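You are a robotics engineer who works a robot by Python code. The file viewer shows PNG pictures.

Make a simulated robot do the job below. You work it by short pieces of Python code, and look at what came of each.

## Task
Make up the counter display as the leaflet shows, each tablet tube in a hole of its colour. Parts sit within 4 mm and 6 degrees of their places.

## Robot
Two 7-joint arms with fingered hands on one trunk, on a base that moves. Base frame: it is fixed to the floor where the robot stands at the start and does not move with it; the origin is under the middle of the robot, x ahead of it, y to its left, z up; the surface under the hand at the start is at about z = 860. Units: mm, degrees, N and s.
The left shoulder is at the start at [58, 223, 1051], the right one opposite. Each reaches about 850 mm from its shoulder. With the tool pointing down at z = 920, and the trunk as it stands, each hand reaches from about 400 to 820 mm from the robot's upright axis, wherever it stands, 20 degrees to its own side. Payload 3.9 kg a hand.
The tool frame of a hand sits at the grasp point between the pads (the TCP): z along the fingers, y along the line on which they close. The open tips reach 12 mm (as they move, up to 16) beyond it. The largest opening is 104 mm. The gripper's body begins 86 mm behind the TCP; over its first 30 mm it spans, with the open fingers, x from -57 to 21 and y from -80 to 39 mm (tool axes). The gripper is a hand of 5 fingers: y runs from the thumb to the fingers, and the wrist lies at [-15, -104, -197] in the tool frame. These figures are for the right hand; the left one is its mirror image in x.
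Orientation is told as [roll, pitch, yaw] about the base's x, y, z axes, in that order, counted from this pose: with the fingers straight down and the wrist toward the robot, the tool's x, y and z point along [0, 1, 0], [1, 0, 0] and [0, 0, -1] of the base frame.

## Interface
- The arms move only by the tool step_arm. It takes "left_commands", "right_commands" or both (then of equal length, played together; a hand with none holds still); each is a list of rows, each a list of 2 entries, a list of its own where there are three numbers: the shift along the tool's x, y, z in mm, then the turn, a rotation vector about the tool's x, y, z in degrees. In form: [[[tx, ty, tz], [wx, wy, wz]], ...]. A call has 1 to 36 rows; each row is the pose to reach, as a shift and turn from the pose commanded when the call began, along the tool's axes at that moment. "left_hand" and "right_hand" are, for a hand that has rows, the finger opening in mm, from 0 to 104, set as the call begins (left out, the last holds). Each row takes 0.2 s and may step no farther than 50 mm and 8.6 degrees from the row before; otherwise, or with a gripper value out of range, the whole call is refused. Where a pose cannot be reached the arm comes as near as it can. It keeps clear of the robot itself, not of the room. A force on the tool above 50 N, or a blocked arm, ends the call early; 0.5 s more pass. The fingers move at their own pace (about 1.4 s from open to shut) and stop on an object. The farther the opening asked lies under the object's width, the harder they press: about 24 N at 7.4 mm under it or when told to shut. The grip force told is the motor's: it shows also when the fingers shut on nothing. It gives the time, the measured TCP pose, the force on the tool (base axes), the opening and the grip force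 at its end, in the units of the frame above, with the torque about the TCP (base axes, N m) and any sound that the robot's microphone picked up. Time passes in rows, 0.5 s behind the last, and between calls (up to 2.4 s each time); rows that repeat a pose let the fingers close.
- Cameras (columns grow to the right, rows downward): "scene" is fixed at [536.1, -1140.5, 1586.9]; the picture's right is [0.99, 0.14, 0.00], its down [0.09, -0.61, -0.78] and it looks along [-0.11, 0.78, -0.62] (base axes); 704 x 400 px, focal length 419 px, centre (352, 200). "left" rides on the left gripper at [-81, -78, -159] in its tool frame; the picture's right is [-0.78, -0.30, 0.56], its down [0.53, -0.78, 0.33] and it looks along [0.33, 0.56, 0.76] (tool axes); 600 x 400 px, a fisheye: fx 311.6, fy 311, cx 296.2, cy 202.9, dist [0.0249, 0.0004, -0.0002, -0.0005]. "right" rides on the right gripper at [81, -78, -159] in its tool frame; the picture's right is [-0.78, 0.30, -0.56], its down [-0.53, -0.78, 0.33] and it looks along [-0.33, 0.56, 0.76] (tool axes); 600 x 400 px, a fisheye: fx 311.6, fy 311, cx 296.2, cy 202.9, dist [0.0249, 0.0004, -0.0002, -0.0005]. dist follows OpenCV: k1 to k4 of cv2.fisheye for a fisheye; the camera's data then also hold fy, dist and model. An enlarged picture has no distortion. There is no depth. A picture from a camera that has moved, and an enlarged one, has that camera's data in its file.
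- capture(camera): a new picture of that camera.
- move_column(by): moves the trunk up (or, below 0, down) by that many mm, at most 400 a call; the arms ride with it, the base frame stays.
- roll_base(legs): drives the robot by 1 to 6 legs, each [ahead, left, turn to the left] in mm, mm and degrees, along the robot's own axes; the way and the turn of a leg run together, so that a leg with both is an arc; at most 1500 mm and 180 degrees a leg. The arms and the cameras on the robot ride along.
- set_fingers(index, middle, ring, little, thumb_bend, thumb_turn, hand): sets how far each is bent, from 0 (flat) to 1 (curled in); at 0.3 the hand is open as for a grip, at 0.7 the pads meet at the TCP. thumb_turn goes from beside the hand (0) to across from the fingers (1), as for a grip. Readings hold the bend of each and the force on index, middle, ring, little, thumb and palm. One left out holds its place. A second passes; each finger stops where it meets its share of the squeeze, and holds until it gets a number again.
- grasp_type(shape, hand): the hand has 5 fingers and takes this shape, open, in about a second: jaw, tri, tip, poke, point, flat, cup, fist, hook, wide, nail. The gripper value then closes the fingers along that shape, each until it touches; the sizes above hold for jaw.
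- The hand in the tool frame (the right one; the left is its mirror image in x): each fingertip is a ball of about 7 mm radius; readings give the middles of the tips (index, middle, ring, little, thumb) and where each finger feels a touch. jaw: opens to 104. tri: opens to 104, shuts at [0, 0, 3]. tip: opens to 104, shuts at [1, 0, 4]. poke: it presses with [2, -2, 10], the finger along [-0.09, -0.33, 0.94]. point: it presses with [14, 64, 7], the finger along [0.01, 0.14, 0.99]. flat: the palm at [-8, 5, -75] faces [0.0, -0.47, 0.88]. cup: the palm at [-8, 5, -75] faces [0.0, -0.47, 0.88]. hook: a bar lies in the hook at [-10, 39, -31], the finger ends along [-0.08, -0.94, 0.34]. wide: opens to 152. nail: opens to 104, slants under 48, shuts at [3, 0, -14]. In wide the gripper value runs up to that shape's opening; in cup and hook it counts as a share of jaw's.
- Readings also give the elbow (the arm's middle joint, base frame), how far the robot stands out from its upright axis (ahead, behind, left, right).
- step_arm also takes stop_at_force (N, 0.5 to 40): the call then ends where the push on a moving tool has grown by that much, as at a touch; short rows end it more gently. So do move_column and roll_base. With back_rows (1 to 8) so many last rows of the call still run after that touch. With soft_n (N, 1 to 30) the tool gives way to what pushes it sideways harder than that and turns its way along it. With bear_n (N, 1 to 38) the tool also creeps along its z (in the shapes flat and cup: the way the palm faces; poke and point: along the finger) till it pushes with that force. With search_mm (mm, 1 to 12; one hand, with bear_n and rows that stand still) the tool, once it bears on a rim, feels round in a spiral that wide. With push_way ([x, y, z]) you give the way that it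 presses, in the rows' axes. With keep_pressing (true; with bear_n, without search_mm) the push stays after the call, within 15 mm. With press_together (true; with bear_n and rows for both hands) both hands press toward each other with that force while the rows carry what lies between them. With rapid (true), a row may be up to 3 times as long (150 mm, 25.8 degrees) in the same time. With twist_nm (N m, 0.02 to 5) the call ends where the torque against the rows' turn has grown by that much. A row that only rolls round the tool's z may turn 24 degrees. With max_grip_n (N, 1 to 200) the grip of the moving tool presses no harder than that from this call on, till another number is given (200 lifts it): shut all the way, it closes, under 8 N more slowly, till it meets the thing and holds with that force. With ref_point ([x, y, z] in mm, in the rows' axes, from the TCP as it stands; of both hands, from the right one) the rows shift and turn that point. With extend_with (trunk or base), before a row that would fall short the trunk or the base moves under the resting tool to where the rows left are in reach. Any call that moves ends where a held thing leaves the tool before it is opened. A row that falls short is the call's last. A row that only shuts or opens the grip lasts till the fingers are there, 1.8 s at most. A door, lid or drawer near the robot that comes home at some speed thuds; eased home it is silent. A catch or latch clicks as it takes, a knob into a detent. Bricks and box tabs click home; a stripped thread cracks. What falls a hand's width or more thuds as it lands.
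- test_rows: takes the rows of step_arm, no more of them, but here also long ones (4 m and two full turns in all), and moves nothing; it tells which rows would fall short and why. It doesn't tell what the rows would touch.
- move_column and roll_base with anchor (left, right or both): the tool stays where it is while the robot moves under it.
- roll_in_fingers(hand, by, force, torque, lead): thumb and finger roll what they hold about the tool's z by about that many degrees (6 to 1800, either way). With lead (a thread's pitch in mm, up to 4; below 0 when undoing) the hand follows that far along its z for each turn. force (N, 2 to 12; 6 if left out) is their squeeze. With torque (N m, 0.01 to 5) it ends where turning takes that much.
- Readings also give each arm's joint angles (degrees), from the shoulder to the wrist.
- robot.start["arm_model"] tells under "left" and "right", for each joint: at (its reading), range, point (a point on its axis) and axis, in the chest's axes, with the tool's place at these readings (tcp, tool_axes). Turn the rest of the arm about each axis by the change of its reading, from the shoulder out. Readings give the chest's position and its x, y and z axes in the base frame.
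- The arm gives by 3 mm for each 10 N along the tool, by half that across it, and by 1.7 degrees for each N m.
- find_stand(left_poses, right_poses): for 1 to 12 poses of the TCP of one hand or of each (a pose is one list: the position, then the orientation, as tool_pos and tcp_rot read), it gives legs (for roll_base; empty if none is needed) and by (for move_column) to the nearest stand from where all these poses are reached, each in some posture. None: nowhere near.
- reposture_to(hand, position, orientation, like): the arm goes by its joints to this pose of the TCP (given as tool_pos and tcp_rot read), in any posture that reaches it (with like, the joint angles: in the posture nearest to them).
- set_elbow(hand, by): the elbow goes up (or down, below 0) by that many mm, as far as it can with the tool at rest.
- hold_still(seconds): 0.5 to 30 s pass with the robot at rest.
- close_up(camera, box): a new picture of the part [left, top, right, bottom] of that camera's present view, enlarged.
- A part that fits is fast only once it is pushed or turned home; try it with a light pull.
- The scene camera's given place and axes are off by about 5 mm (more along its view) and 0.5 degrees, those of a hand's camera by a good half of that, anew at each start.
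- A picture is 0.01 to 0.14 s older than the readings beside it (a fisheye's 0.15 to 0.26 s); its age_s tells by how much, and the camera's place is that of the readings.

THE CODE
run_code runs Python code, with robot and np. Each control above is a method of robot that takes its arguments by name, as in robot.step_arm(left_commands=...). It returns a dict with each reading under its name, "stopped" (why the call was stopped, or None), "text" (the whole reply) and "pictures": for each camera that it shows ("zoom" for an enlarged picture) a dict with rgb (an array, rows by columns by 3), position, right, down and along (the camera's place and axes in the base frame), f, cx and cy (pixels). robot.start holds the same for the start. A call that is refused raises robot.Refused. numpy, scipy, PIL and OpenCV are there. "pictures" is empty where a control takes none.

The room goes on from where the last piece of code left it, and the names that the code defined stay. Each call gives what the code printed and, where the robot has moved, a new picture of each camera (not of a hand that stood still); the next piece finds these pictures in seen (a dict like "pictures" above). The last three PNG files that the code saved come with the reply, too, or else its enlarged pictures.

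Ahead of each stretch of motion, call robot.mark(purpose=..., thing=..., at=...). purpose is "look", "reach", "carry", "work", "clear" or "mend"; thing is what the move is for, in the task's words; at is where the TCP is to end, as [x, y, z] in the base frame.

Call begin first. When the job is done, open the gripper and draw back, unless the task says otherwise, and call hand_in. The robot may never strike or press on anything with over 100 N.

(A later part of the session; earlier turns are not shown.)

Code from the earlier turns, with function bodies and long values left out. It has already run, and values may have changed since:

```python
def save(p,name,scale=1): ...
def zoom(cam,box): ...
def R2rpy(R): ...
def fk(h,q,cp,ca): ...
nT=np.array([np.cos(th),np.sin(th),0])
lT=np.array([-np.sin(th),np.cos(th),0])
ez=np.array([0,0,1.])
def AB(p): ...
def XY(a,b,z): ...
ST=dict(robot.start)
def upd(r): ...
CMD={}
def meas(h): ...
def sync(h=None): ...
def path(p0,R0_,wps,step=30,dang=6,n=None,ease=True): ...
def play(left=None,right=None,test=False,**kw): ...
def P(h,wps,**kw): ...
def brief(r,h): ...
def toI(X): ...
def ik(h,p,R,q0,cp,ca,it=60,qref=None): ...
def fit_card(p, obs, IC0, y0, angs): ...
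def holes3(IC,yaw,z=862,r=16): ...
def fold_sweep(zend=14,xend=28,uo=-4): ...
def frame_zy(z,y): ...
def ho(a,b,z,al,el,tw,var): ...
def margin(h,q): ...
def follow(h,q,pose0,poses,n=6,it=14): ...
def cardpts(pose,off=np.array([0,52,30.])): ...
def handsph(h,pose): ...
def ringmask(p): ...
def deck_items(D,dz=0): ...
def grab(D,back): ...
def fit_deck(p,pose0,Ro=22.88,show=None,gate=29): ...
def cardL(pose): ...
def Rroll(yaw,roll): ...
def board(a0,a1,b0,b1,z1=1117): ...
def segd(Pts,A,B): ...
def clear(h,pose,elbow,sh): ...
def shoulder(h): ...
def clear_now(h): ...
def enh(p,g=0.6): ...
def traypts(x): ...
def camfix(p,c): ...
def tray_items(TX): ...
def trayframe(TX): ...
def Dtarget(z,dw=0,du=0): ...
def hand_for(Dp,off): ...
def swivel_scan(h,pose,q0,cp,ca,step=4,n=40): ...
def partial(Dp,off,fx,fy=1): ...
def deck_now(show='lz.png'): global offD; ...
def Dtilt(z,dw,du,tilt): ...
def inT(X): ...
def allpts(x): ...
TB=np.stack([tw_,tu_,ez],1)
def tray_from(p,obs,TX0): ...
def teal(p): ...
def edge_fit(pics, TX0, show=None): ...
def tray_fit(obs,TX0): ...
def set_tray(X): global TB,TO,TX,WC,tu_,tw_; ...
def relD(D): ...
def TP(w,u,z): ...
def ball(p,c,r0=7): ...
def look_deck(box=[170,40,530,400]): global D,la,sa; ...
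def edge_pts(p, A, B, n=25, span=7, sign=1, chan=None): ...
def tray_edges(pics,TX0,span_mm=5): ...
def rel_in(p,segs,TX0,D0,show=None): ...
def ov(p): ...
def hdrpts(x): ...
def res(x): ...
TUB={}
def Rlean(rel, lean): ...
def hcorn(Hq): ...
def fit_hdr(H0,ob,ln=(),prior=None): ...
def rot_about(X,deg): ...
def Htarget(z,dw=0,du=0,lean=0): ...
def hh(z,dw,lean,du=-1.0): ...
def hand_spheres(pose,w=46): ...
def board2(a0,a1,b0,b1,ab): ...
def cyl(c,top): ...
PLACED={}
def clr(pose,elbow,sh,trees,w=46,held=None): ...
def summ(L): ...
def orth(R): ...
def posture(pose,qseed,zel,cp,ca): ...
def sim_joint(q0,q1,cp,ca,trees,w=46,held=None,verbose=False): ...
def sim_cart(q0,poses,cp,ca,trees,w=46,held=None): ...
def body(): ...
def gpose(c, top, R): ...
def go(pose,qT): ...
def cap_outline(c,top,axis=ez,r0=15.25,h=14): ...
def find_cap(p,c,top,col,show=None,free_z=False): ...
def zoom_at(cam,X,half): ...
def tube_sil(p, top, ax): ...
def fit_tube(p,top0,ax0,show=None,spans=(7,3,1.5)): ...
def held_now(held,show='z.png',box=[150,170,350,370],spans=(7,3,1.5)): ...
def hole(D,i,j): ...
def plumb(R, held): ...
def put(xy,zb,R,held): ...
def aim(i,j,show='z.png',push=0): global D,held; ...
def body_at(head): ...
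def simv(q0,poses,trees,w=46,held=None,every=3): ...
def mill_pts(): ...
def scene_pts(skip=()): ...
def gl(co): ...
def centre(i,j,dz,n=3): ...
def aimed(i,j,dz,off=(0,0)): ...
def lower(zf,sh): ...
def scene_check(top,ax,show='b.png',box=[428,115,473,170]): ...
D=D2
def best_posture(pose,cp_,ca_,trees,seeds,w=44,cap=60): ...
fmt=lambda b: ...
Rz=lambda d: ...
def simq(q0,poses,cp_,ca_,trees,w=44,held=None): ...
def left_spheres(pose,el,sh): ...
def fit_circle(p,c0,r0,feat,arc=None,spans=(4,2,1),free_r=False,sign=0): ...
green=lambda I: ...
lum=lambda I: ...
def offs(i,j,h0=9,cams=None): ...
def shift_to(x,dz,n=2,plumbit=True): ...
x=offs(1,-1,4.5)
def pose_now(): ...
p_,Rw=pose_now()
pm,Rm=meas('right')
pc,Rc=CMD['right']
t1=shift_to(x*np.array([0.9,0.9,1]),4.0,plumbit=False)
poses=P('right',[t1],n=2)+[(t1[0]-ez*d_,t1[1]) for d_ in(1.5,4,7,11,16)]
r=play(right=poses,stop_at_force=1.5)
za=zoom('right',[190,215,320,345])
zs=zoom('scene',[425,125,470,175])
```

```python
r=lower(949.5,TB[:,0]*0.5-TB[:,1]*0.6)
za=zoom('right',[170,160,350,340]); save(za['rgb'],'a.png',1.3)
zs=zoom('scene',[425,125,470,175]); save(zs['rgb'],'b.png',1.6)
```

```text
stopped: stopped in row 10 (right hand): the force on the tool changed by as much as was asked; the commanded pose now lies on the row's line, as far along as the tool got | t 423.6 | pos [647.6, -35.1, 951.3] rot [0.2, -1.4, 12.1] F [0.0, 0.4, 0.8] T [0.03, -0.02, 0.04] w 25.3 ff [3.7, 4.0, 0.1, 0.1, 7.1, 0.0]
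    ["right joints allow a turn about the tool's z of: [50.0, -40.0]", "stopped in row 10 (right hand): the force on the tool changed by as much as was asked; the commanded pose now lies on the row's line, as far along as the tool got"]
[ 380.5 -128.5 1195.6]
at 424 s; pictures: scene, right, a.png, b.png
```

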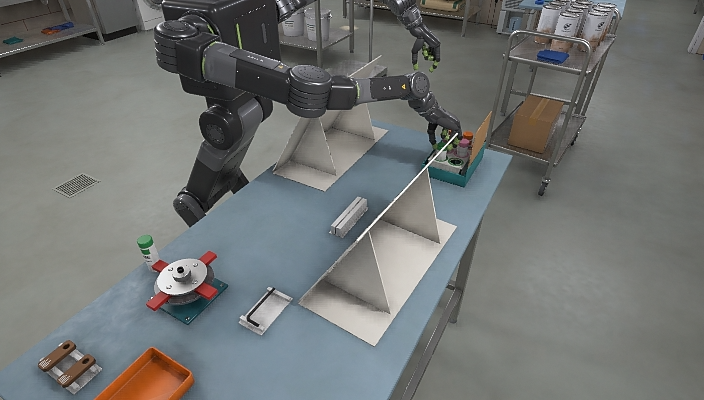

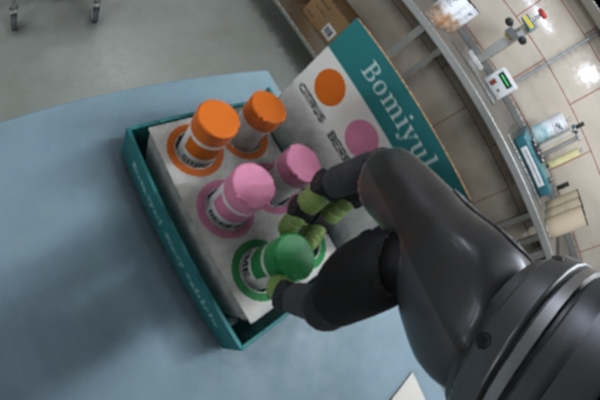

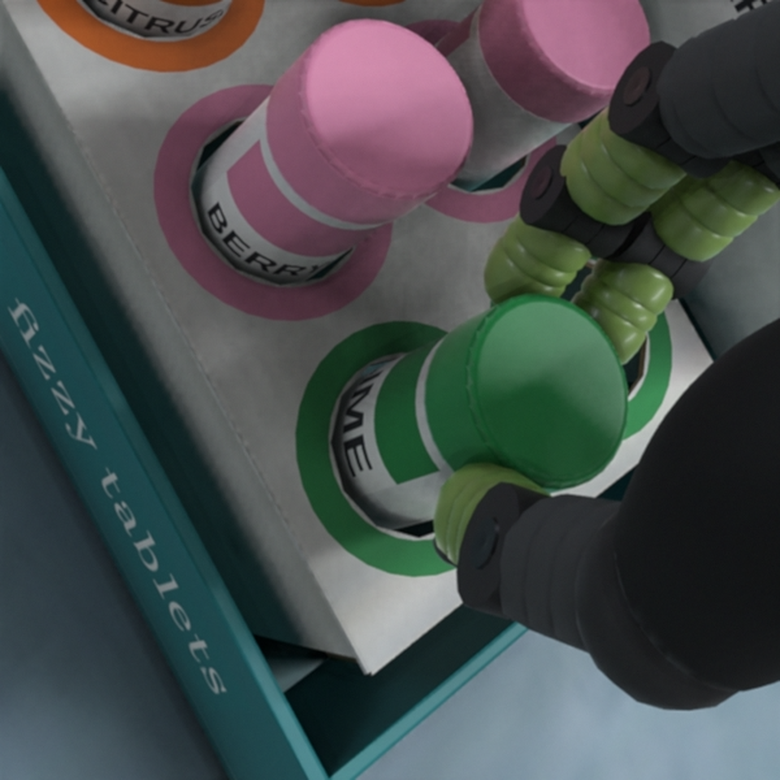

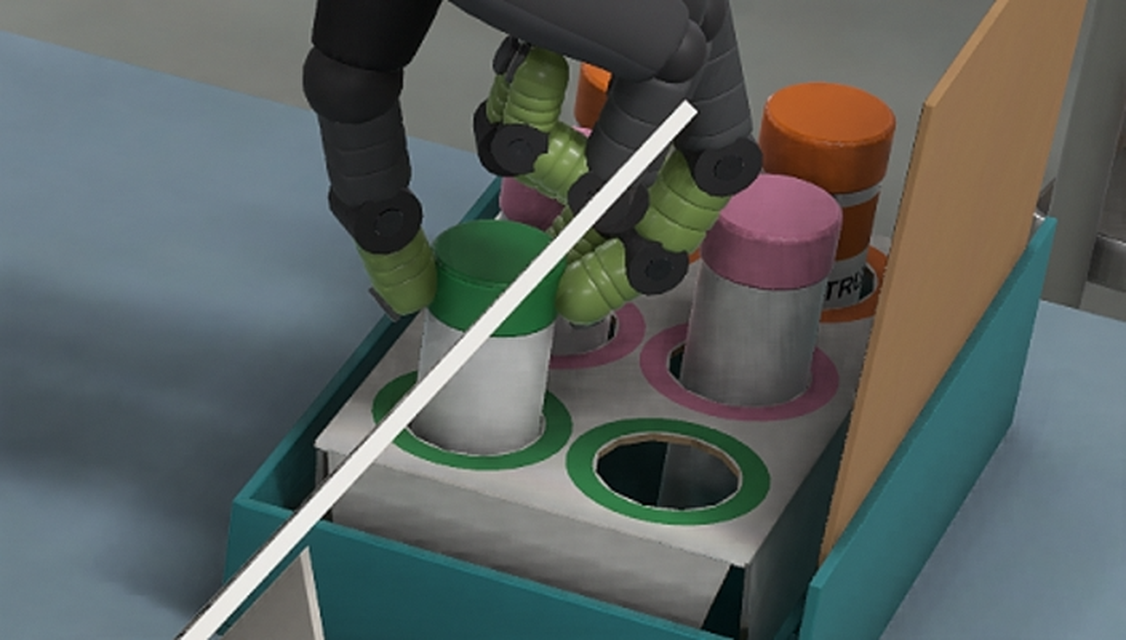

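```python
sync('right'); pc,Rc=CMD['right']
robot.mark(purpose='clear',thing='green tablet tube',at=(pc+ez*70-nT*10-lT*15).round().tolist())
r=play(right=[CMD['right']],right_hand=44,max_grip_n=200); brief(r,'right')
PLACED['green1']=hole(D,1,-1)
za=zoom('right',[170,160,350,340]); save(za['rgb'],'a.png',1.1)
O=np.array([ST['robot x, y, heading'][0],ST['robot x, y, heading'][1],0.]); trees=scene_pts(skip=('green2',))
qa=np.array([76, 34, -87, 49, 124, -59, -102.])
for HA in(15,18):
  cpA,caA=body_at(HA)
  for lean in(10,14,18):
    for rel in(129,133,137):
        ga=gpose(hole(D,1,1),954.4,Rlean(rel,lean)); q,e,pts=ik('right',*ga,qa,cpA,caA,it=10)
        print(HA,lean,rel,'e%.1f'%e,q.round().astype(int),AB(pts[3]).round(),{k:np.round(v,1).tolist() for k,v in clr(ga,pts[3],pts[1],trees,30).items() if k!='low'},round(clr(ga,pts[3],pts[1],trees,40)['tubes'][1],1))
```

```text
stopped: None | t 425.1 | pos [647.4, -35.2, 951.1] rot [0.2, -1.4, 12.2] F [-0.8, -0.2, 0.9] T [0.0, 0.04, 0.01] w 44.6 ff [0.0, 0.0, 0.0, 0.0, 0.0, 0.0]
    ["right joints allow a turn about the tool's z of: [50.0, -40.0]"]
15 10 129 e0.0 [  78   25  -88   31  126  -71 -100] [ 482.  -74. 1206.] {'own': [66.7, 275.7], 'mill': [51.6, 75.8], 'hdr': [87.7, 12.9], 'tubes': [181.5, 2.5]} 1.5
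15 10 133 e0.0 [  78   21  -88   23  127  -76 -106] [ 476.  -54. 1205.] {'own': [61.6, 275.5], 'mill': [56.1, 70.2], 'hdr': [86.2, 9.7], 'tubes': [182.7, 1.8]} 2.4
15 10 137 e0.5 [  79   13  -87    7  127  -84 -116] [ 459.  -13. 1206.] {'own': [55.9, 274.5], 'mill': [67.3, 65.5], 'hdr': [84.8, 6.5], 'tubes': [182.3, -0.5]} -0.4
15 14 129 e0.0 [ 78  30 -88  40 125 -65 -99] [ 488. -102. 1205.] {'own': [73.9, 268.8], 'mill': [45.4, 67.1], 'hdr': [90.9, 16.2], 'tubes': [179.4, 3.2]} 2.2
15 14 133 e0.0 [  78   27  -87   35  126  -69 -104] [ 485.  -88. 1204.] {'own': [69.3, 274.0], 'mill': [46.4, 65.1], 'hdr': [89.1, 15.0], 'tubes': [180.7, 1.5]} 2.1
15 14 137 e0.0 [  78   24  -87   29  126  -74 -110] [ 481.  -71. 1204.] {'own': [64.5, 273.1], 'mill': [49.1, 59.5], 'hdr': [87.4, 11.7], 'tubes': [181.9, -0.7]} -0.7
15 18 129 e0.0 [ 77  33 -88  48 124 -59 -98] [ 491. -123. 1204.] {'own': [80.0, 262.6], 'mill': [41.4, 58.8], 'hdr': [94.6, 19.4], 'tubes': [177.1, 3.5]} 2.9
15 18 133 e0.0 [  77   31  -87   43  125  -64 -104] [ 489. -112. 1202.] {'own': [75.6, 272.5], 'mill': [41.0, 60.3], 'hdr': [92.5, 20.2], 'tubes': [178.6, 1.2]} 1.7
15 18 137 e0.0 [  77   29  -86   38  126  -68 -109] [ 487.  -99. 1201.] {'own': [71.0, 271.7], 'mill': [40.9, 53.7], 'hdr': [90.5, 16.8], 'tubes': [180.0, -1.1]} -1.0
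18 10 129 e0.0 [ 78  32 -89  39 126 -68 -97] [ 496.  -90. 1208.] {'own': [73.1, 275.7], 'mill': [46.6, 75.8], 'hdr': [87.7, 12.9], 'tubes': [181.5, 2.5]} 1.5
18 10 133 e0.0 [  78   29  -88   34  126  -73 -102] [ 493.  -76. 1207.] {'own': [69.4, 275.5], 'mill': [49.3, 70.2], 'hdr': [86.2, 9.7], 'tubes': [182.7, 1.8]} 2.4
18 10 137 e0.0 [  78   26  -88   28  127  -77 -108] [ 489.  -59. 1206.] {'own': [65.6, 274.5], 'mill': [53.9, 65.5], 'hdr': [84.8, 6.5], 'tubes': [183.8, -0.5]} -0.4
18 14 129 e0.0 [ 77  36 -88  47 125 -63 -96] [ 500. -113. 1207.] {'own': [78.4, 268.8], 'mill': [41.7, 67.1], 'hdr': [90.9, 16.2], 'tubes': [179.4, 3.2]} 2.2
18 14 133 e0.0 [  77   34  -88   43  126  -67 -101] [ 498. -102. 1206.] {'own': [74.8, 274.0], 'mill': [42.0, 65.1], 'hdr': [89.1, 15.0], 'tubes': [180.7, 1.5]} 2.1
18 14 137 e0.0 [  77   32  -87   38  126  -71 -107] [ 496.  -89. 1205.] {'own': [71.2, 273.1], 'mill': [43.7, 59.5], 'hdr': [87.4, 11.7], 'tubes': [181.9, -0.7]} -0.7
18 18 129 e0.0 [ 76  39 -88  53 124 -57 -96] [ 501. -132. 1206.] {'own': [83.2, 262.6], 'mill': [39.4, 58.8], 'hdr': [94.6, 19.4], 'tubes': [177.1, 3.5]} 2.9
18 18 133 e0.0 [  76   37  -87   49  125  -62 -102] [ 500. -122. 1204.] {'own': [79.6, 272.5], 'mill': [37.6, 60.3], 'hdr': [92.5, 20.2], 'tubes': [178.6, 1.2]} 1.7
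18 18 137 e0.0 [  76   35  -86   45  126  -66 -107] [ 499. -112. 1203.] {'own': [76.0, 271.7], 'mill': [36.9, 53.7], 'hdr': [90.5, 16.8], 'tubes': [180.0, -1.1]} -1.0
at 425 s; pictures: scene, right, a.png
```

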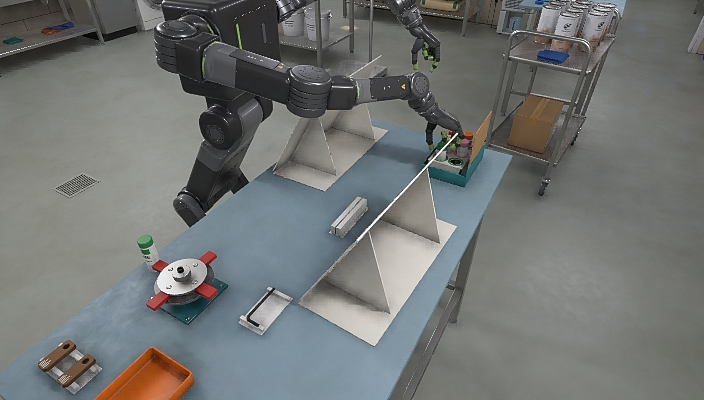

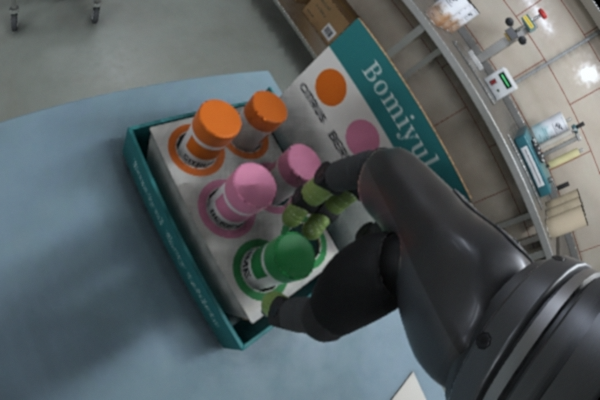

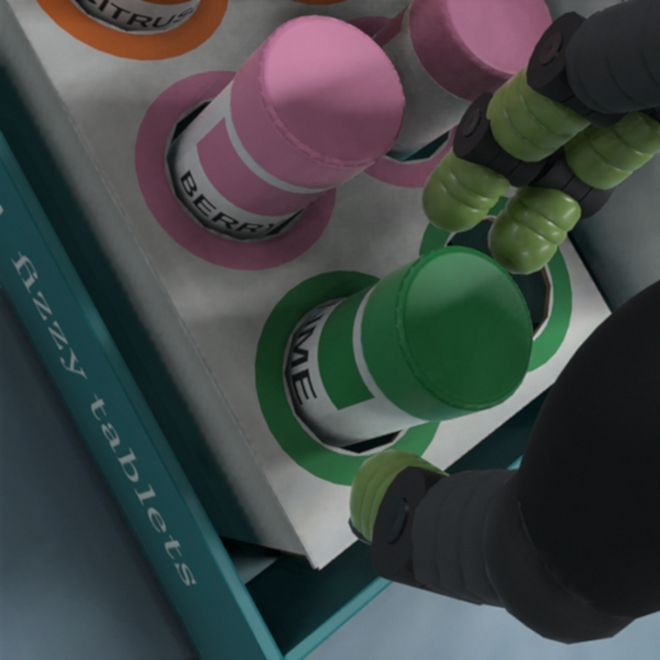

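```python
cp,ca=body(); pc,Rc=CMD['right']
rise=P('right',[(pc+ez*25,Rc),(pc+ez*70-nT*10-lT*15,Rc)],n=4)
Rg=Rlean(86,14); g=gpose(TUB['green2'],951.5,Rg); pre=(g[0]+ez*55,Rg)
wps=[(XY(565,60,1068),Rlean(38,2)),(XY(480,-200,1078),Rlean(56,7)),(XY(320,-430,1050),Rlean(78,12)),pre]
poses=path(*rise[-1],wps,step=45,dang=7.5)+[pre]
q1=simq(ST['right_joint angles'],rise,cp,ca,scene_pts(),44); q2=simq(q1,poses,cp,ca,scene_pts(),48); simq(q2,[g],cp,ca,scene_pts(skip=('green2',)),48)
t=play(right=rise+poses+[(g[0]+ez*25,Rg),g],test=True); print(len(poses),t); assert t.startswith('every row')
r=play(right=rise); brief(r,'right'); assert not r['stopped']
robot.mark(purpose='reach',thing='second green tablet tube',at=g[0].round().tolist())
r=play(right=poses,right_hand=48); brief(r,'right'); print(r['right_joint angles'],AB(r['right_elbow']),(meas('right')[0]-pre[0]).round(1))
z=zoom_at('right',TUB['green2'],55); c,f=find_cap(z,TUB['green2'],951.5,'g','z.png'); print(c,f,c-TUB['green2'])
```

```text
margin 21 err 0.0 q [84, 3, -90, 64, 60, -56, 43] el [394, -157, 1234] {'own': (58, 148), 'mill': (169, 153), 'hdr': (178, 40), 'tubes': (181, 9), 'low': (212, 47)}
   margin 10 err 0.0 q [91, 137, -103, 105, 126, -82, -121] el [-121, -469, 1260] {'own': (103, 104), 'mill': (192, 78), 'hdr': (235, 59), 'tubes': (217, 42), 'low': (235, 71)}
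   margin 12 err 0.0 q [95, 135, -113, 102, 123, -76, -126] el [-112, -474, 1243] {'own': (270, 381), 'mill': (459, 332), 'hdr': (723, 810), 'tubes': (678, 760), 'low': (184, 44)}
26 every row is in reach
right fingertips at the last pose, as now bent (base frame): [[-8.0, -506.0, 942.0], [6.0, -514.0, 946.0], [-7.0, -547.0, 1008.0], [2.0, -552.0, 1017.0], [-26.0, -563.0, 945.0]]
stopped: None | t 426.6 | pos [632.9, -45.6, 1020.6] rot [0.2, -1.4, 12.1] F [0.1, 0.2, 0.0] T [-0.01, -0.01, -0.01] w 44.6 ff [0.1, 0.0, 0.1, 0.0, 0.1, 0.0]
    ["right joints allow a turn about the tool's z of: [60.0, -60.0]"]
stopped: None | t 432.6 | pos [-13.6, -535.8, 1003.5] rot [-13.7, -0.1, 64.4] F [0.3, 0.2, 0.7] T [0.04, -0.01, 0.01] w 47.8 ff [0.1, 0.0, 0.0, 0.1, 0.0, 0.0]
    ["right joints allow a turn about the tool's z of: [50.0, -90.0]"]
[90.2, 136.9, -102.4, 106.3, 126.0, -81.5, -120.2] [-118.4 -474.2 1259.8] [ 1.3 -0.6  0.6]
[ -10.2 -535.2  951.5] 0.53 [3.9 0.4 0. ]
at 433 s; pictures: scene, right, z.png
```

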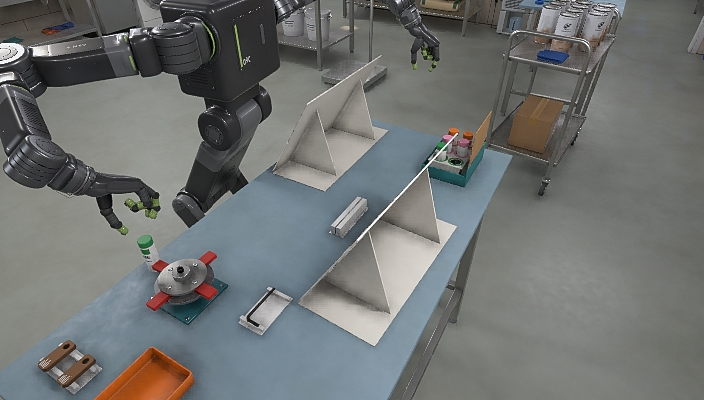

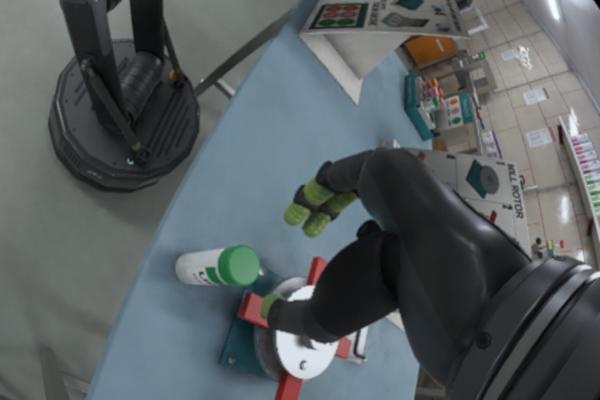

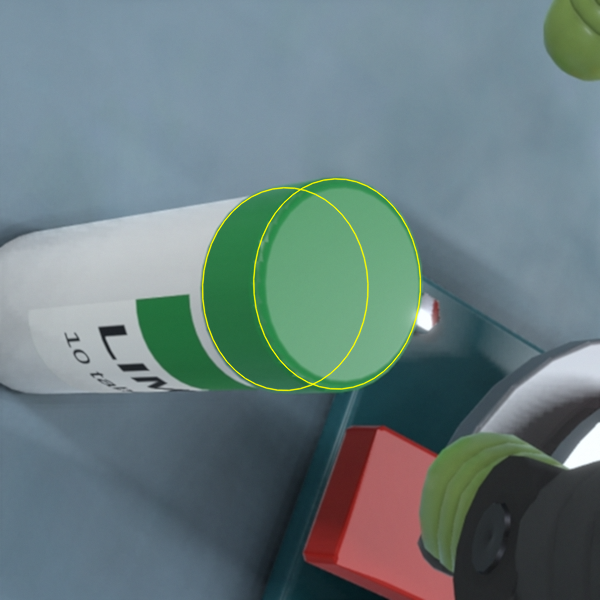

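```python
TUB['green2']=0.35*TUB['green2']+0.65*c
sag=CMD['right'][0]-meas('right')[0]
g=gpose(TUB['green2'],951.5,Rg); gc=(g[0]+sag*0.7,Rg)
poses=P('right',[(gc[0]+ez*22,Rg),gc],n=5)+[gc]
r=play(right=poses); brief(r,'right'); assert not r['stopped']
err=meas('right')[0]-g[0]; print(err.round(1)); assert np.abs(err).max()<3
r=play(right=[CMD['right']],right_hand=20,max_grip_n=8); brief(r,'right'); print(r['right_fingertips'],r['right_touch'])
p,R=meas('right'); held=((TUB['green2']-p)@R,-ez@R)
h2=held_now(held)
```

```text
stopped: None | t 434.0 | pos [-11.1, -534.3, 947.1] rot [-13.8, 0.0, 64.4] F [0.1, -0.3, 0.0] T [-0.04, -0.02, 0.01] w 47.8 ff [0.0, 0.1, 0.1, 0.0, 0.0, 0.1]
    ["right joints allow a turn about the tool's z of: [70.0, -100.0]"]
[ 1.3  0.6 -0.8]
stopped: None | t 435.2 | pos [-11.3, -534.1, 947.2] rot [-13.8, 0.0, 64.4] F [-0.2, 0.0, 1.1] T [0.01, 0.02, -0.01] w 28.9 ff [3.2, 2.4, 0.1, 0.1, 5.8, 0.0]
    ["right joints allow a turn about the tool's z of: [70.0, -100.0]"]
[[9.0, 21.2, 4.2], [-8.6, 20.4, 3.3], [-25.6, -6.5, -59.5], [-36.0, -8.1, -66.3], [0.3, -19.0, 2.7]] [[6.9, 15.8, 4.5], [-6.0, 16.6, 1.8], None, None, [0.2, -14.6, 1.9]]
tube fit 0.88 104 top in tool [ 0.   0.5 -5.4] tilt (w,u) deg [ 0.6 -2.9] bottom shift vs prior [-0.5 -2.8  1.1]
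at 435 s; pictures: scene, right, z.png
```

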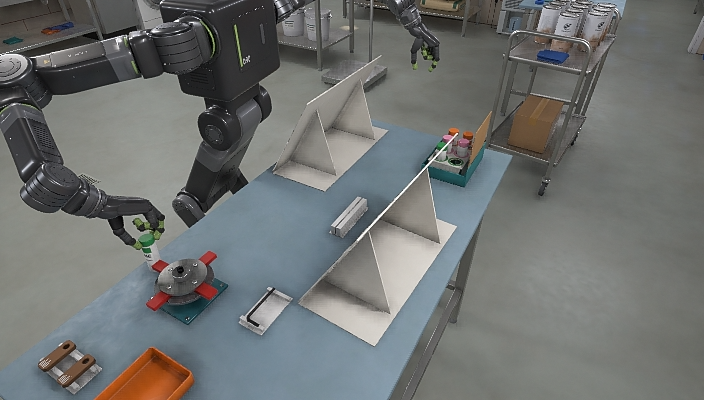

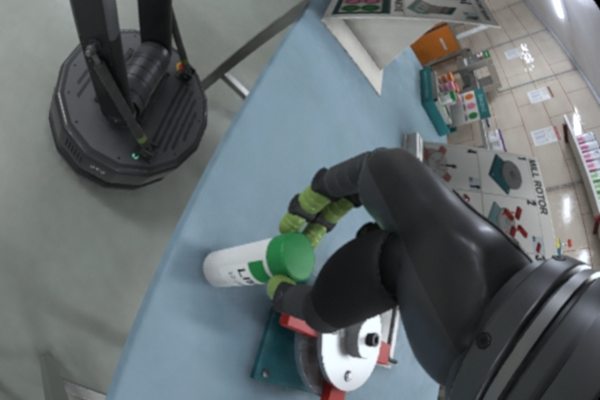

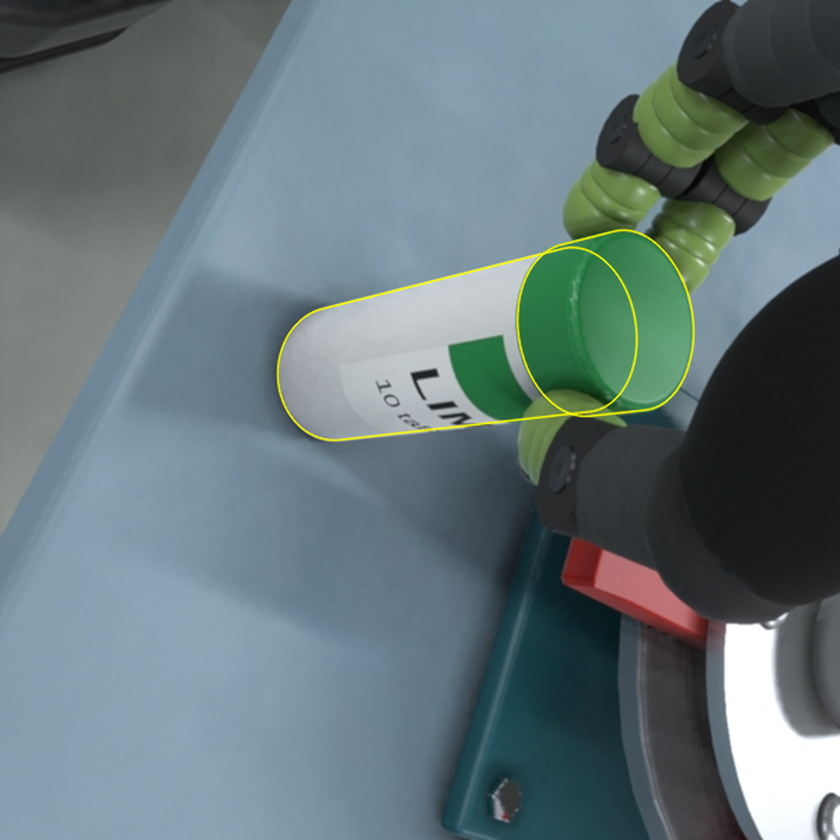

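```python
held=h2; p,R=CMD['right']; HA=17; dT=HA-ST['robot x, y, heading'][2]; O=np.array([ST['robot x, y, heading'][0],ST['robot x, y, heading'][1],0.])
trees=scene_pts(skip=('green2',)); up=(XY(205,-488,1068),Rlean(90,14))
poses=P('right',[(p+ez*60,R),up],n=6)
q=simq(ST['right_joint angles'],poses,cp,ca,trees,30,held); _,_,pts,_=fk('right',q,cp,ca)
print(summ([clr((rot_about(up[0],d_),Rz(d_)@up[1]),rot_about(pts[3],d_),rot_about(pts[1],d_),trees,30,held) for d_ in np.linspace(0,dT,12)]))
t=play(right=poses,test=True); assert t.startswith('every row')
robot.mark(purpose='carry',thing='second green tablet tube',at=(hole(D,1,1)*[1,1,0]+ez*950).round().tolist())
r=play(right=poses); brief(r,'right'); assert not r['stopped']
r=upd(robot.roll_base(legs=[[0,0,float(dT)]])); sync(); brief(r,'right'); print(ST['robot x, y, heading'],AB(meas('right')[0]),AB(r['right_elbow']))
held=held_now(held)
```

```text
margin 10 err 0.0 q [88, 135, -91, 108, 130, -89, -114] el [-108, -478, 1274] {'own': (270, 383, 413), 'mill': (464, 337, 332), 'hdr': (723, 796, 823), 'tubes': (678, 758, 780), 'low': (197, 49, 37)}
{'own': (173, 235, 276), 'mill': (216, 167, 125), 'hdr': (613, 540, 564), 'tubes': (576, 526, 537), 'low': (280, 119, 30)}
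stopped: None | t 437.0 | pos [11.1, -530.0, 1068.3] rot [-13.8, -0.3, 68.5] F [0.0, -0.4, -0.2] T [0.01, 0.07, -0.02] w 26.7 ff [3.1, 3.0, 0.0, 0.0, 6.4, 0.1]
    ["right joints allow a turn about the tool's z of: [40.0, -90.0]"]
stopped: None | t 438.9 | pos [287.8, -466.2, 1068.7] rot [-13.6, -0.3, 99.3] F [0.0, -0.4, -0.4] T [0.0, 0.0, -0.01] w 25.5 ff [3.4, 3.0, 0.0, 0.0, 6.4, 0.0]
[33.0, 2.0, 17.0] [ 439.2 -327.5 1068.7] [ 166.8 -483.5 1275.8]
tube fit 0.86 101 top in tool [ 1.   1.8 -5.5] tilt (w,u) deg [ 2.2 -0.2] bottom shift vs prior [-0.7  3.3 -0.2]
at 439 s; pictures: scene, right, left, z.png
```

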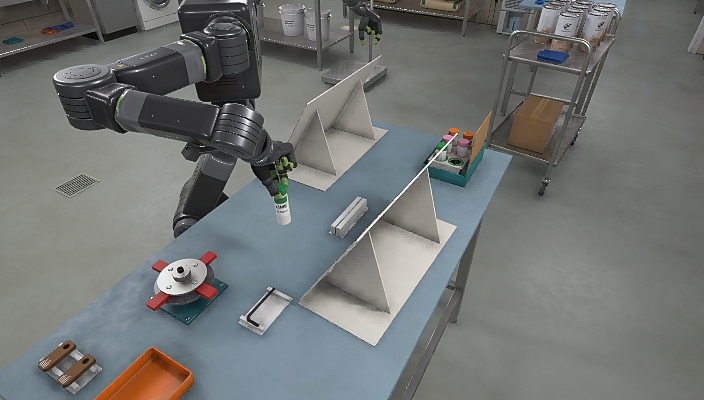

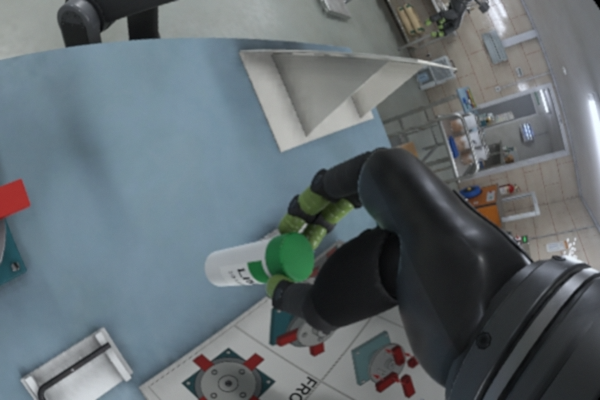

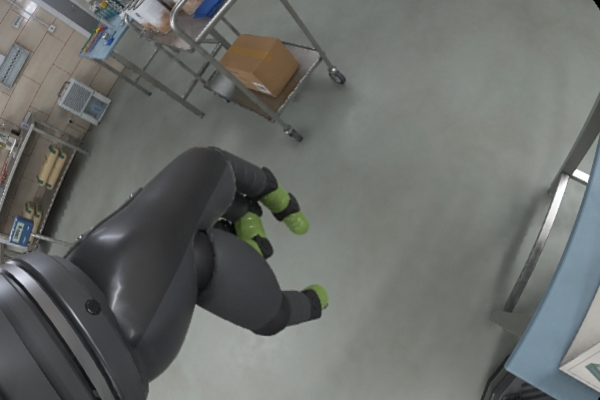

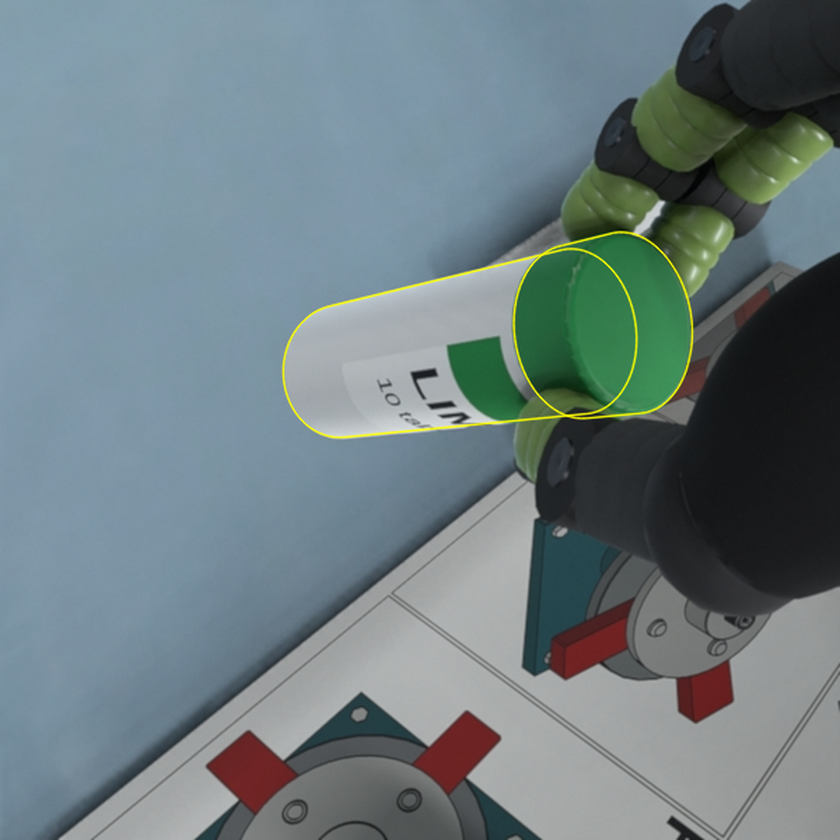

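```python
cp,ca=body(); hl=hole(D,1,1); trees=scene_pts(skip=('green2',))
Rp=plumb(Rlean(130,14),held); hov=put(hl+TB[:,0]*0.5,920,Rp,held); print(R2rpy(Rp).round(1),AB(hov[0]).round(1))
wps=[(XY(510,-150,1100),Rlean(120,14)),(XY(570,50,1100),Rlean(126,14)),(XY(640,150,1072),Rp),(hov[0]+ez*28-lT*12-nT*3,Rp),hov]
poses=P('right',wps,step=45,dang=7.5)+[hov]
print(len(poses)); simv(ST['right_joint angles'],poses+[(hov[0]-ez*56,Rp)],trees,30,held,every=2)
print(play(right=poses+[(hov[0]-ez*28,Rp),(hov[0]-ez*56,Rp)],test=True))
```

```text
[-11.8  -1.6 108.4] [ 666.8  206.1 1006.8]
19
0 [ 447. -309. 1072.] e0 q [  88.  132.  -89.  110.  130.  -87. -110.] el [ 178. -485. 1275.] {'own': 175, 'mill': 121, 'hdr': 518, 'tubes': 505, 'low': 118}
2 [ 467. -259. 1081.] e0 q [  87.  126.  -87.  114.  130.  -81. -102.] el [ 213. -483. 1276.] {'own': 175, 'mill': 110, 'hdr': 467, 'tubes': 456, 'low': 95}
4 [ 492. -195. 1092.] e0 q [ 86. 116. -84. 116. 129. -76. -91.] el [ 266. -472. 1277.] {'own': 154, 'mill': 97, 'hdr': 403, 'tubes': 392, 'low': 97}
6 [ 519. -120. 1100.] e0 q [ 85. 103. -81. 114. 125. -71. -80.] el [ 334. -444. 1275.] {'own': 148, 'mill': 82, 'hdr': 331, 'tubes': 314, 'low': 105}
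8 [ 544.  -38. 1100.] e0 q [ 85.  88. -79. 109. 121. -68. -73.] el [ 404. -393. 1267.] {'own': 168, 'mill': 65, 'hdr': 255, 'tubes': 231, 'low': 108}
10 [ 568.   44. 1100.] e0 q [ 85.  73. -79.  99. 117. -68. -69.] el [ 458. -325. 1261.] {'own': 158, 'mill': 64, 'hdr': 180, 'tubes': 149, 'low': 145}
12 [ 611.  109. 1084.] e0 q [ 85.  58. -80.  81. 118. -71. -76.] el [ 491. -247. 1253.] {'own': 136, 'mill': 94, 'hdr': 107, 'tubes': 77, 'low': 89}
14 [ 647.  163. 1061.] e0 q [ 84.  44. -80.  60. 120. -74. -84.] el [ 503. -170. 1243.] {'own': 112, 'mill': 95, 'hdr': 52, 'tubes': 26, 'low': 51}
16 [ 665.  198. 1025.] e0 q [ 82.  34. -80.  44. 120. -74. -92.] el [ 499. -114. 1229.] {'own': 90, 'mill': 75, 'hdr': 20, 'tubes': 17, 'low': 15}
18 [ 667.  206. 1007.] e0 q [ 80.  32. -80.  40. 120. -74. -94.] el [ 496. -100. 1221.] {'own': 82, 'mill': 67, 'hdr': 17, 'tubes': 18, 'low': -2}
19 [667. 206. 951.] e0 q [  75.   29.  -80.   34.  121.  -71. -100.] el [ 488.  -86. 1195.] {'own': 64, 'mill': 40, 'hdr': 10, 'tubes': 0, 'low': -12}
{'own': (64, 148, 182), 'mill': (40, 67, 57), 'hdr': (88, 10, 29), 'tubes': (182, 0, 15), 'low': (197, 31, -12)}
every row is in reach
right fingertips at the last pose, as now bent (base frame): [[682.0, -36.0, 945.0], [699.0, -32.0, 949.0], [708.0, -57.0, 1019.0], [719.0, -55.0, 1027.0], [701.0, -72.0, 947.0]]
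at 439 s; pictures: scene
```

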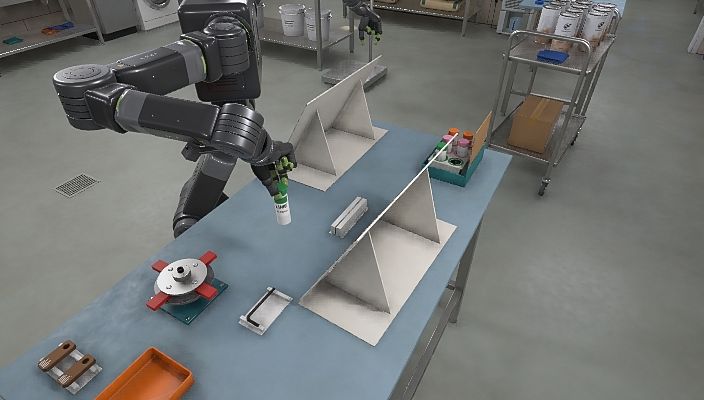

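```python
best=[]
for rel in range(122,138,2):
    Rp_=plumb(Rlean(rel,14),held); pe=put(hl,hl[2]-45.3,Rp_,held)
    v=[clr(pe,XY(490,-90,1200),shoulder('right'),trees,w) for w in(28,39)]; best.append((min(v[0]['tubes'][1],v[1]['tubes'][1]),rel)); print(rel,[(round(c_['tubes'][1],1),round(c_['hdr'][1],1)) for c_ in v])
rel=max(best)[1]
Rp=plumb(Rlean(rel,14),held); hov=put(hl+TB[:,0]*0.5,920,Rp,held)
wps=[(XY(510,-150,1100),Rlean(120,14)),(XY(570,50,1100),Rlean(125,14)),(XY(640,148,1074),Rp),(hov[0]+ez*28-lT*12-nT*2,Rp),hov]
poses=P('right',wps,step=42,dang=7.5)+[hov]
t=play(right=poses+[(hov[0]-ez*28,Rp),(hov[0]-ez*56,Rp)],test=True); assert t.startswith('every row')
r=play(right=poses); brief(r,'right'); print(rel,r['right_joint angles'],AB(r['right_elbow']),(meas('right')[0]-hov[0]).round(1))
assert not r['stopped']
```

```text
122 [(np.float64(-1.0), np.float64(8.7)), (np.float64(-3.5), np.float64(8.7))]
124 [(np.float64(-0.5), np.float64(9.1)), (np.float64(-2.5), np.float64(9.1))]
126 [(np.float64(0.1), np.float64(9.6)), (np.float64(-1.5), np.float64(9.6))]
128 [(np.float64(0.8), np.float64(10.1)), (np.float64(-0.6), np.float64(10.1))]
130 [(np.float64(1.6), np.float64(10.6)), (np.float64(0.4), np.float64(10.6))]
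132 [(np.float64(2.5), np.float64(9.7)), (np.float64(1.5), np.float64(9.7))]
134 [(np.float64(3.4), np.float64(8.0)), (np.float64(2.7), np.float64(8.0))]
136 [(np.float64(2.5), np.float64(6.3)), (np.float64(2.4), np.float64(6.3))]
stopped: None | t 444.1 | pos [696.1, -53.9, 1006.9] rot [-11.8, -1.7, 112.1] F [-1.1, -0.1, -0.5] T [-0.01, 0.02, 0.0] w 25.9 ff [3.6, 2.9, 0.1, 0.0, 6.4, 0.0]
    ["right joints allow a turn about the tool's z of: [50.0, -10.0]"]
134 [79.9, 31.2, -79.5, 38.7, 120.0, -76.6, -98.0] [ 497.9  -94.8 1221.9] [ 0.2 -0.2  0.1]
at 444 s; pictures: scene, right
```

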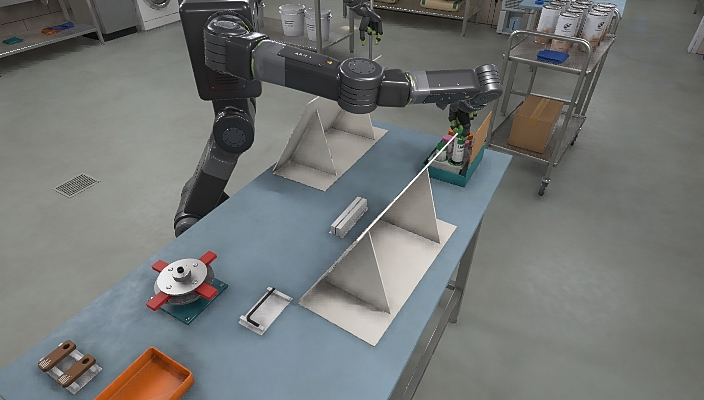

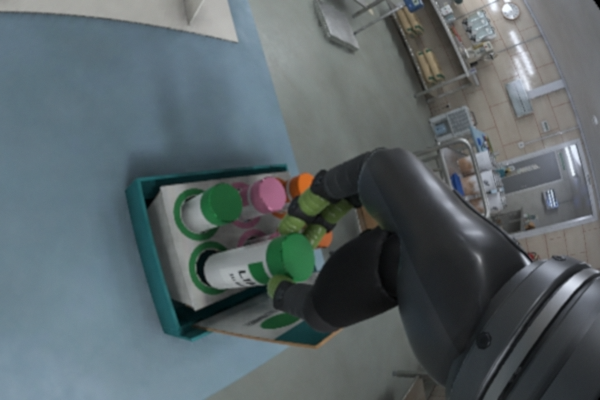

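```python
held=held_now(held,'z.png',spans=(4,2,1))
x=offs(1,1,9)
```

```text
tube fit 0.88 100 top in tool [-1.2  2.1 -6.8] tilt (w,u) deg [ 1.1 -1.3] bottom shift vs prior [ 3.  -0.7  1.8]
right ring r 23.33 51 foot 70
scene ring r 23.19 48 foot 56
foot - hole (w,u,h) [ 3.2 -0.6  9.8] resid [-0.3 -0.   0.3  0. ]
at 444 s; pictures: z.png, r.png, s.png
```

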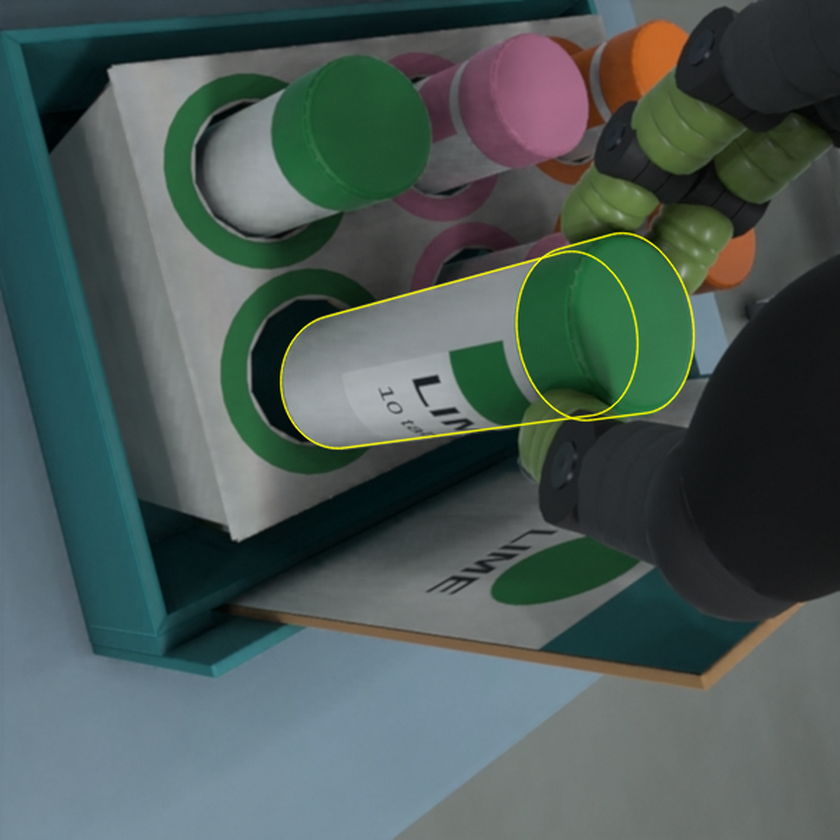

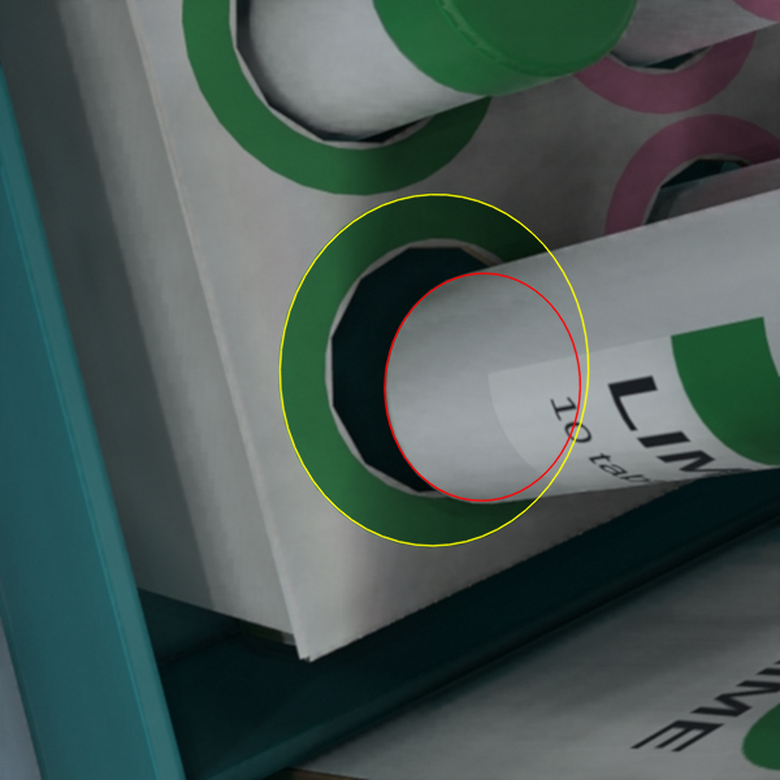

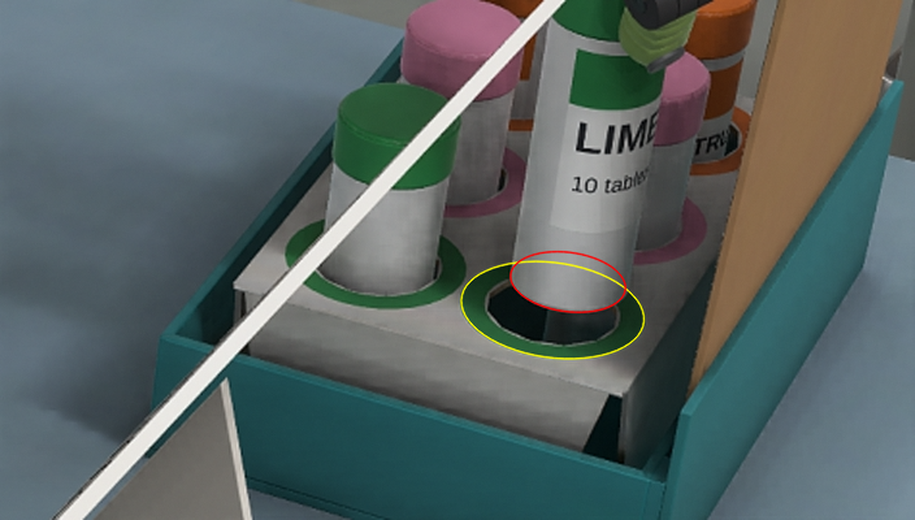

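```python
t1=shift_to(x,4.5); pm,Rm=meas('right'); pc,Rc=CMD['right']
pe=(t1[0]+(pm-pc)-ez*49.8,t1[1]); C_,rad_=hand_spheres(pe,39); d_=trees['hdr'].query(C_)[0]-rad_; print(R2rpy(pe[1]).round(1),d_.round(),(trees['tubes'].query(C_)[0]-rad_).min())
r=play(right=P('right',[t1],n=2)+[t1,t1]); brief(r,'right')
x=offs(1,1,4.5)
```

```text
[-11.9  -3.3 112.4] [ 61.  68.  75.  76.  75.  49.  56.  63.  64.  63.  34.  21.  42.  46.
  17.  12.  23.  27.  18.  13.  13.   9.  13.  17.  49.  84. 118. 129.] 2.350483492251561
stopped: None | t 445.0 | pos [694.4, -54.9, 1001.4] rot [-12.1, -3.1, 112.0] F [-0.8, 0.3, -0.5] T [0.01, 0.02, -0.01] w 25.9 ff [3.5, 3.0, 0.0, 0.0, 6.3, 0.1]
    ["right joints allow a turn about the tool's z of: [50.0, -10.0]"]
right ring r 23.37 52 foot 70
scene ring r 23.26 52 foot 65
foot - hole (w,u,h) [ 1.1 -0.8  4.4] resid [-0.3 -0.   0.3  0. ]
at 445 s; pictures: scene, right, r.png, s.png
```

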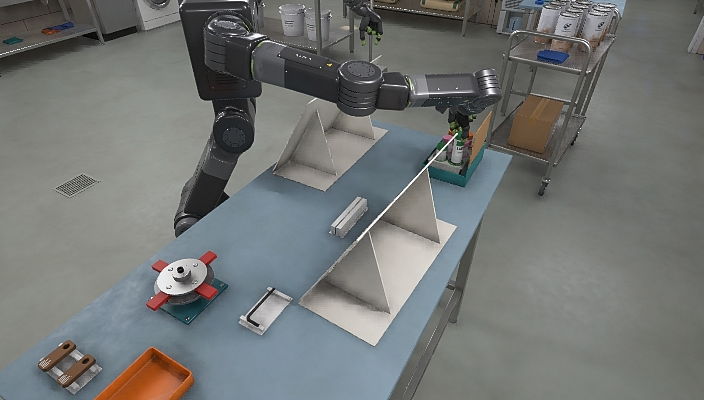

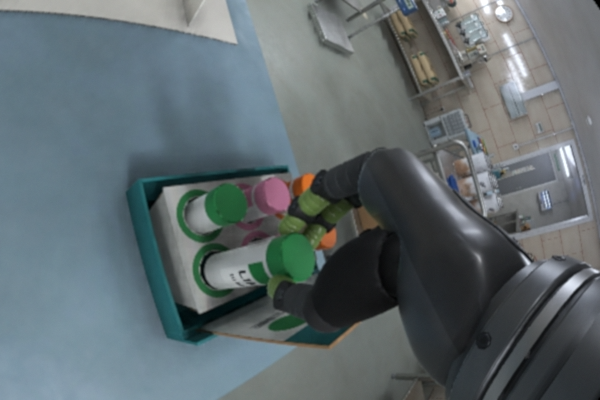

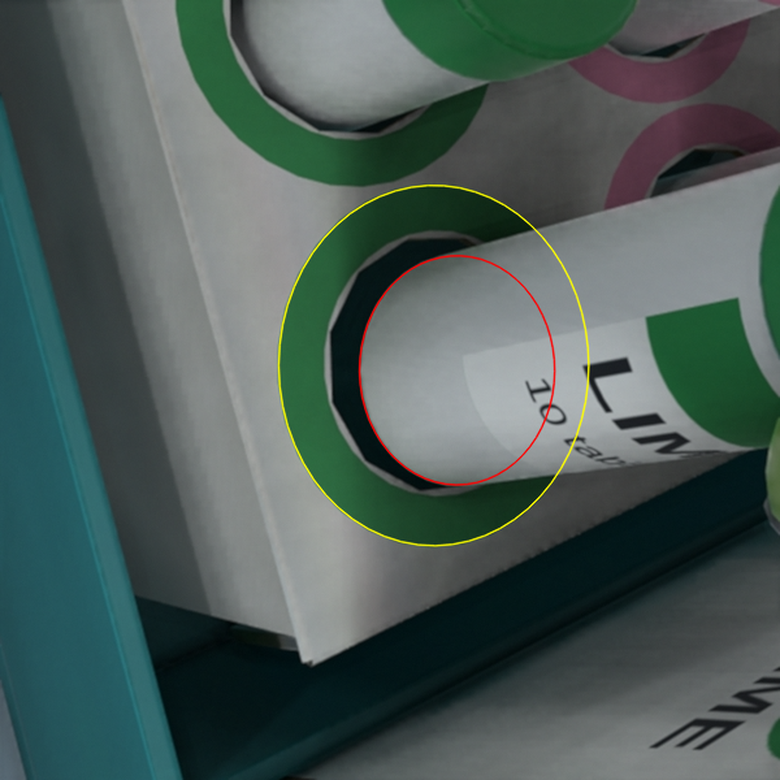

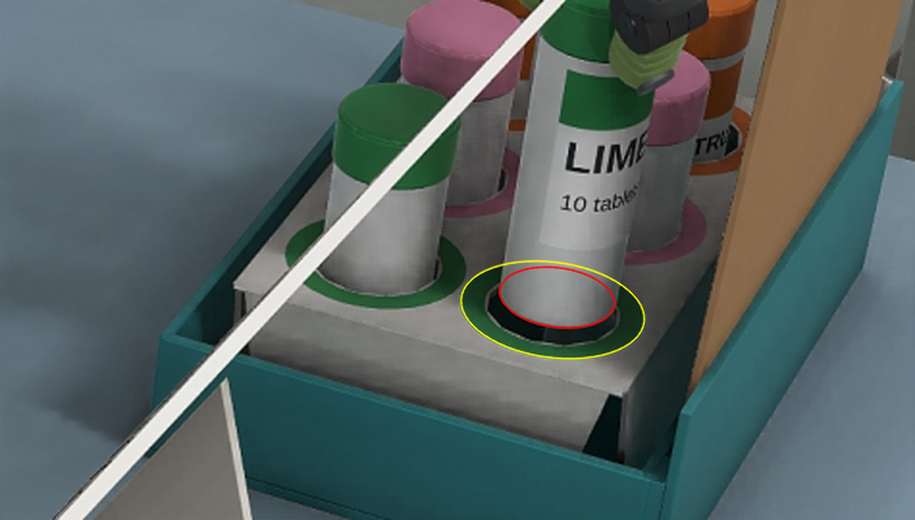

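```python
t1=shift_to(x*np.array([0.7,0.7,1]),3.0,plumbit=False)
poses=[t1]+[(t1[0]-ez*d_,t1[1]) for d_ in(1.5,4,7,11,16)]
r=play(right=poses,stop_at_force=1.5); brief(r,'right'); print(AB(r['right_elbow']),CMD['right'][0])
za=zoom('right',[180,205,320,345]); save(za['rgb'],'a.png',1.3)
zs=zoom('scene',[425,105,505,180]); save(zs['rgb'],'b.png',1.8)
```

```text
stopped: None | t 446.6 | pos [694.7, -53.6, 984.6] rot [-12.0, -3.1, 112.0] F [-0.3, 0.8, 0.0] T [-0.01, 0.0, 0.01] w 25.9 ff [3.6, 2.9, 0.0, 0.1, 6.2, 0.0]
    ["right joints allow a turn about the tool's z of: [50.0, -10.0]"]
[ 492.8  -93.4 1207.9] [693.4 -53.5 984.1]
at 447 s; pictures: scene, right, a.png, b.png
```

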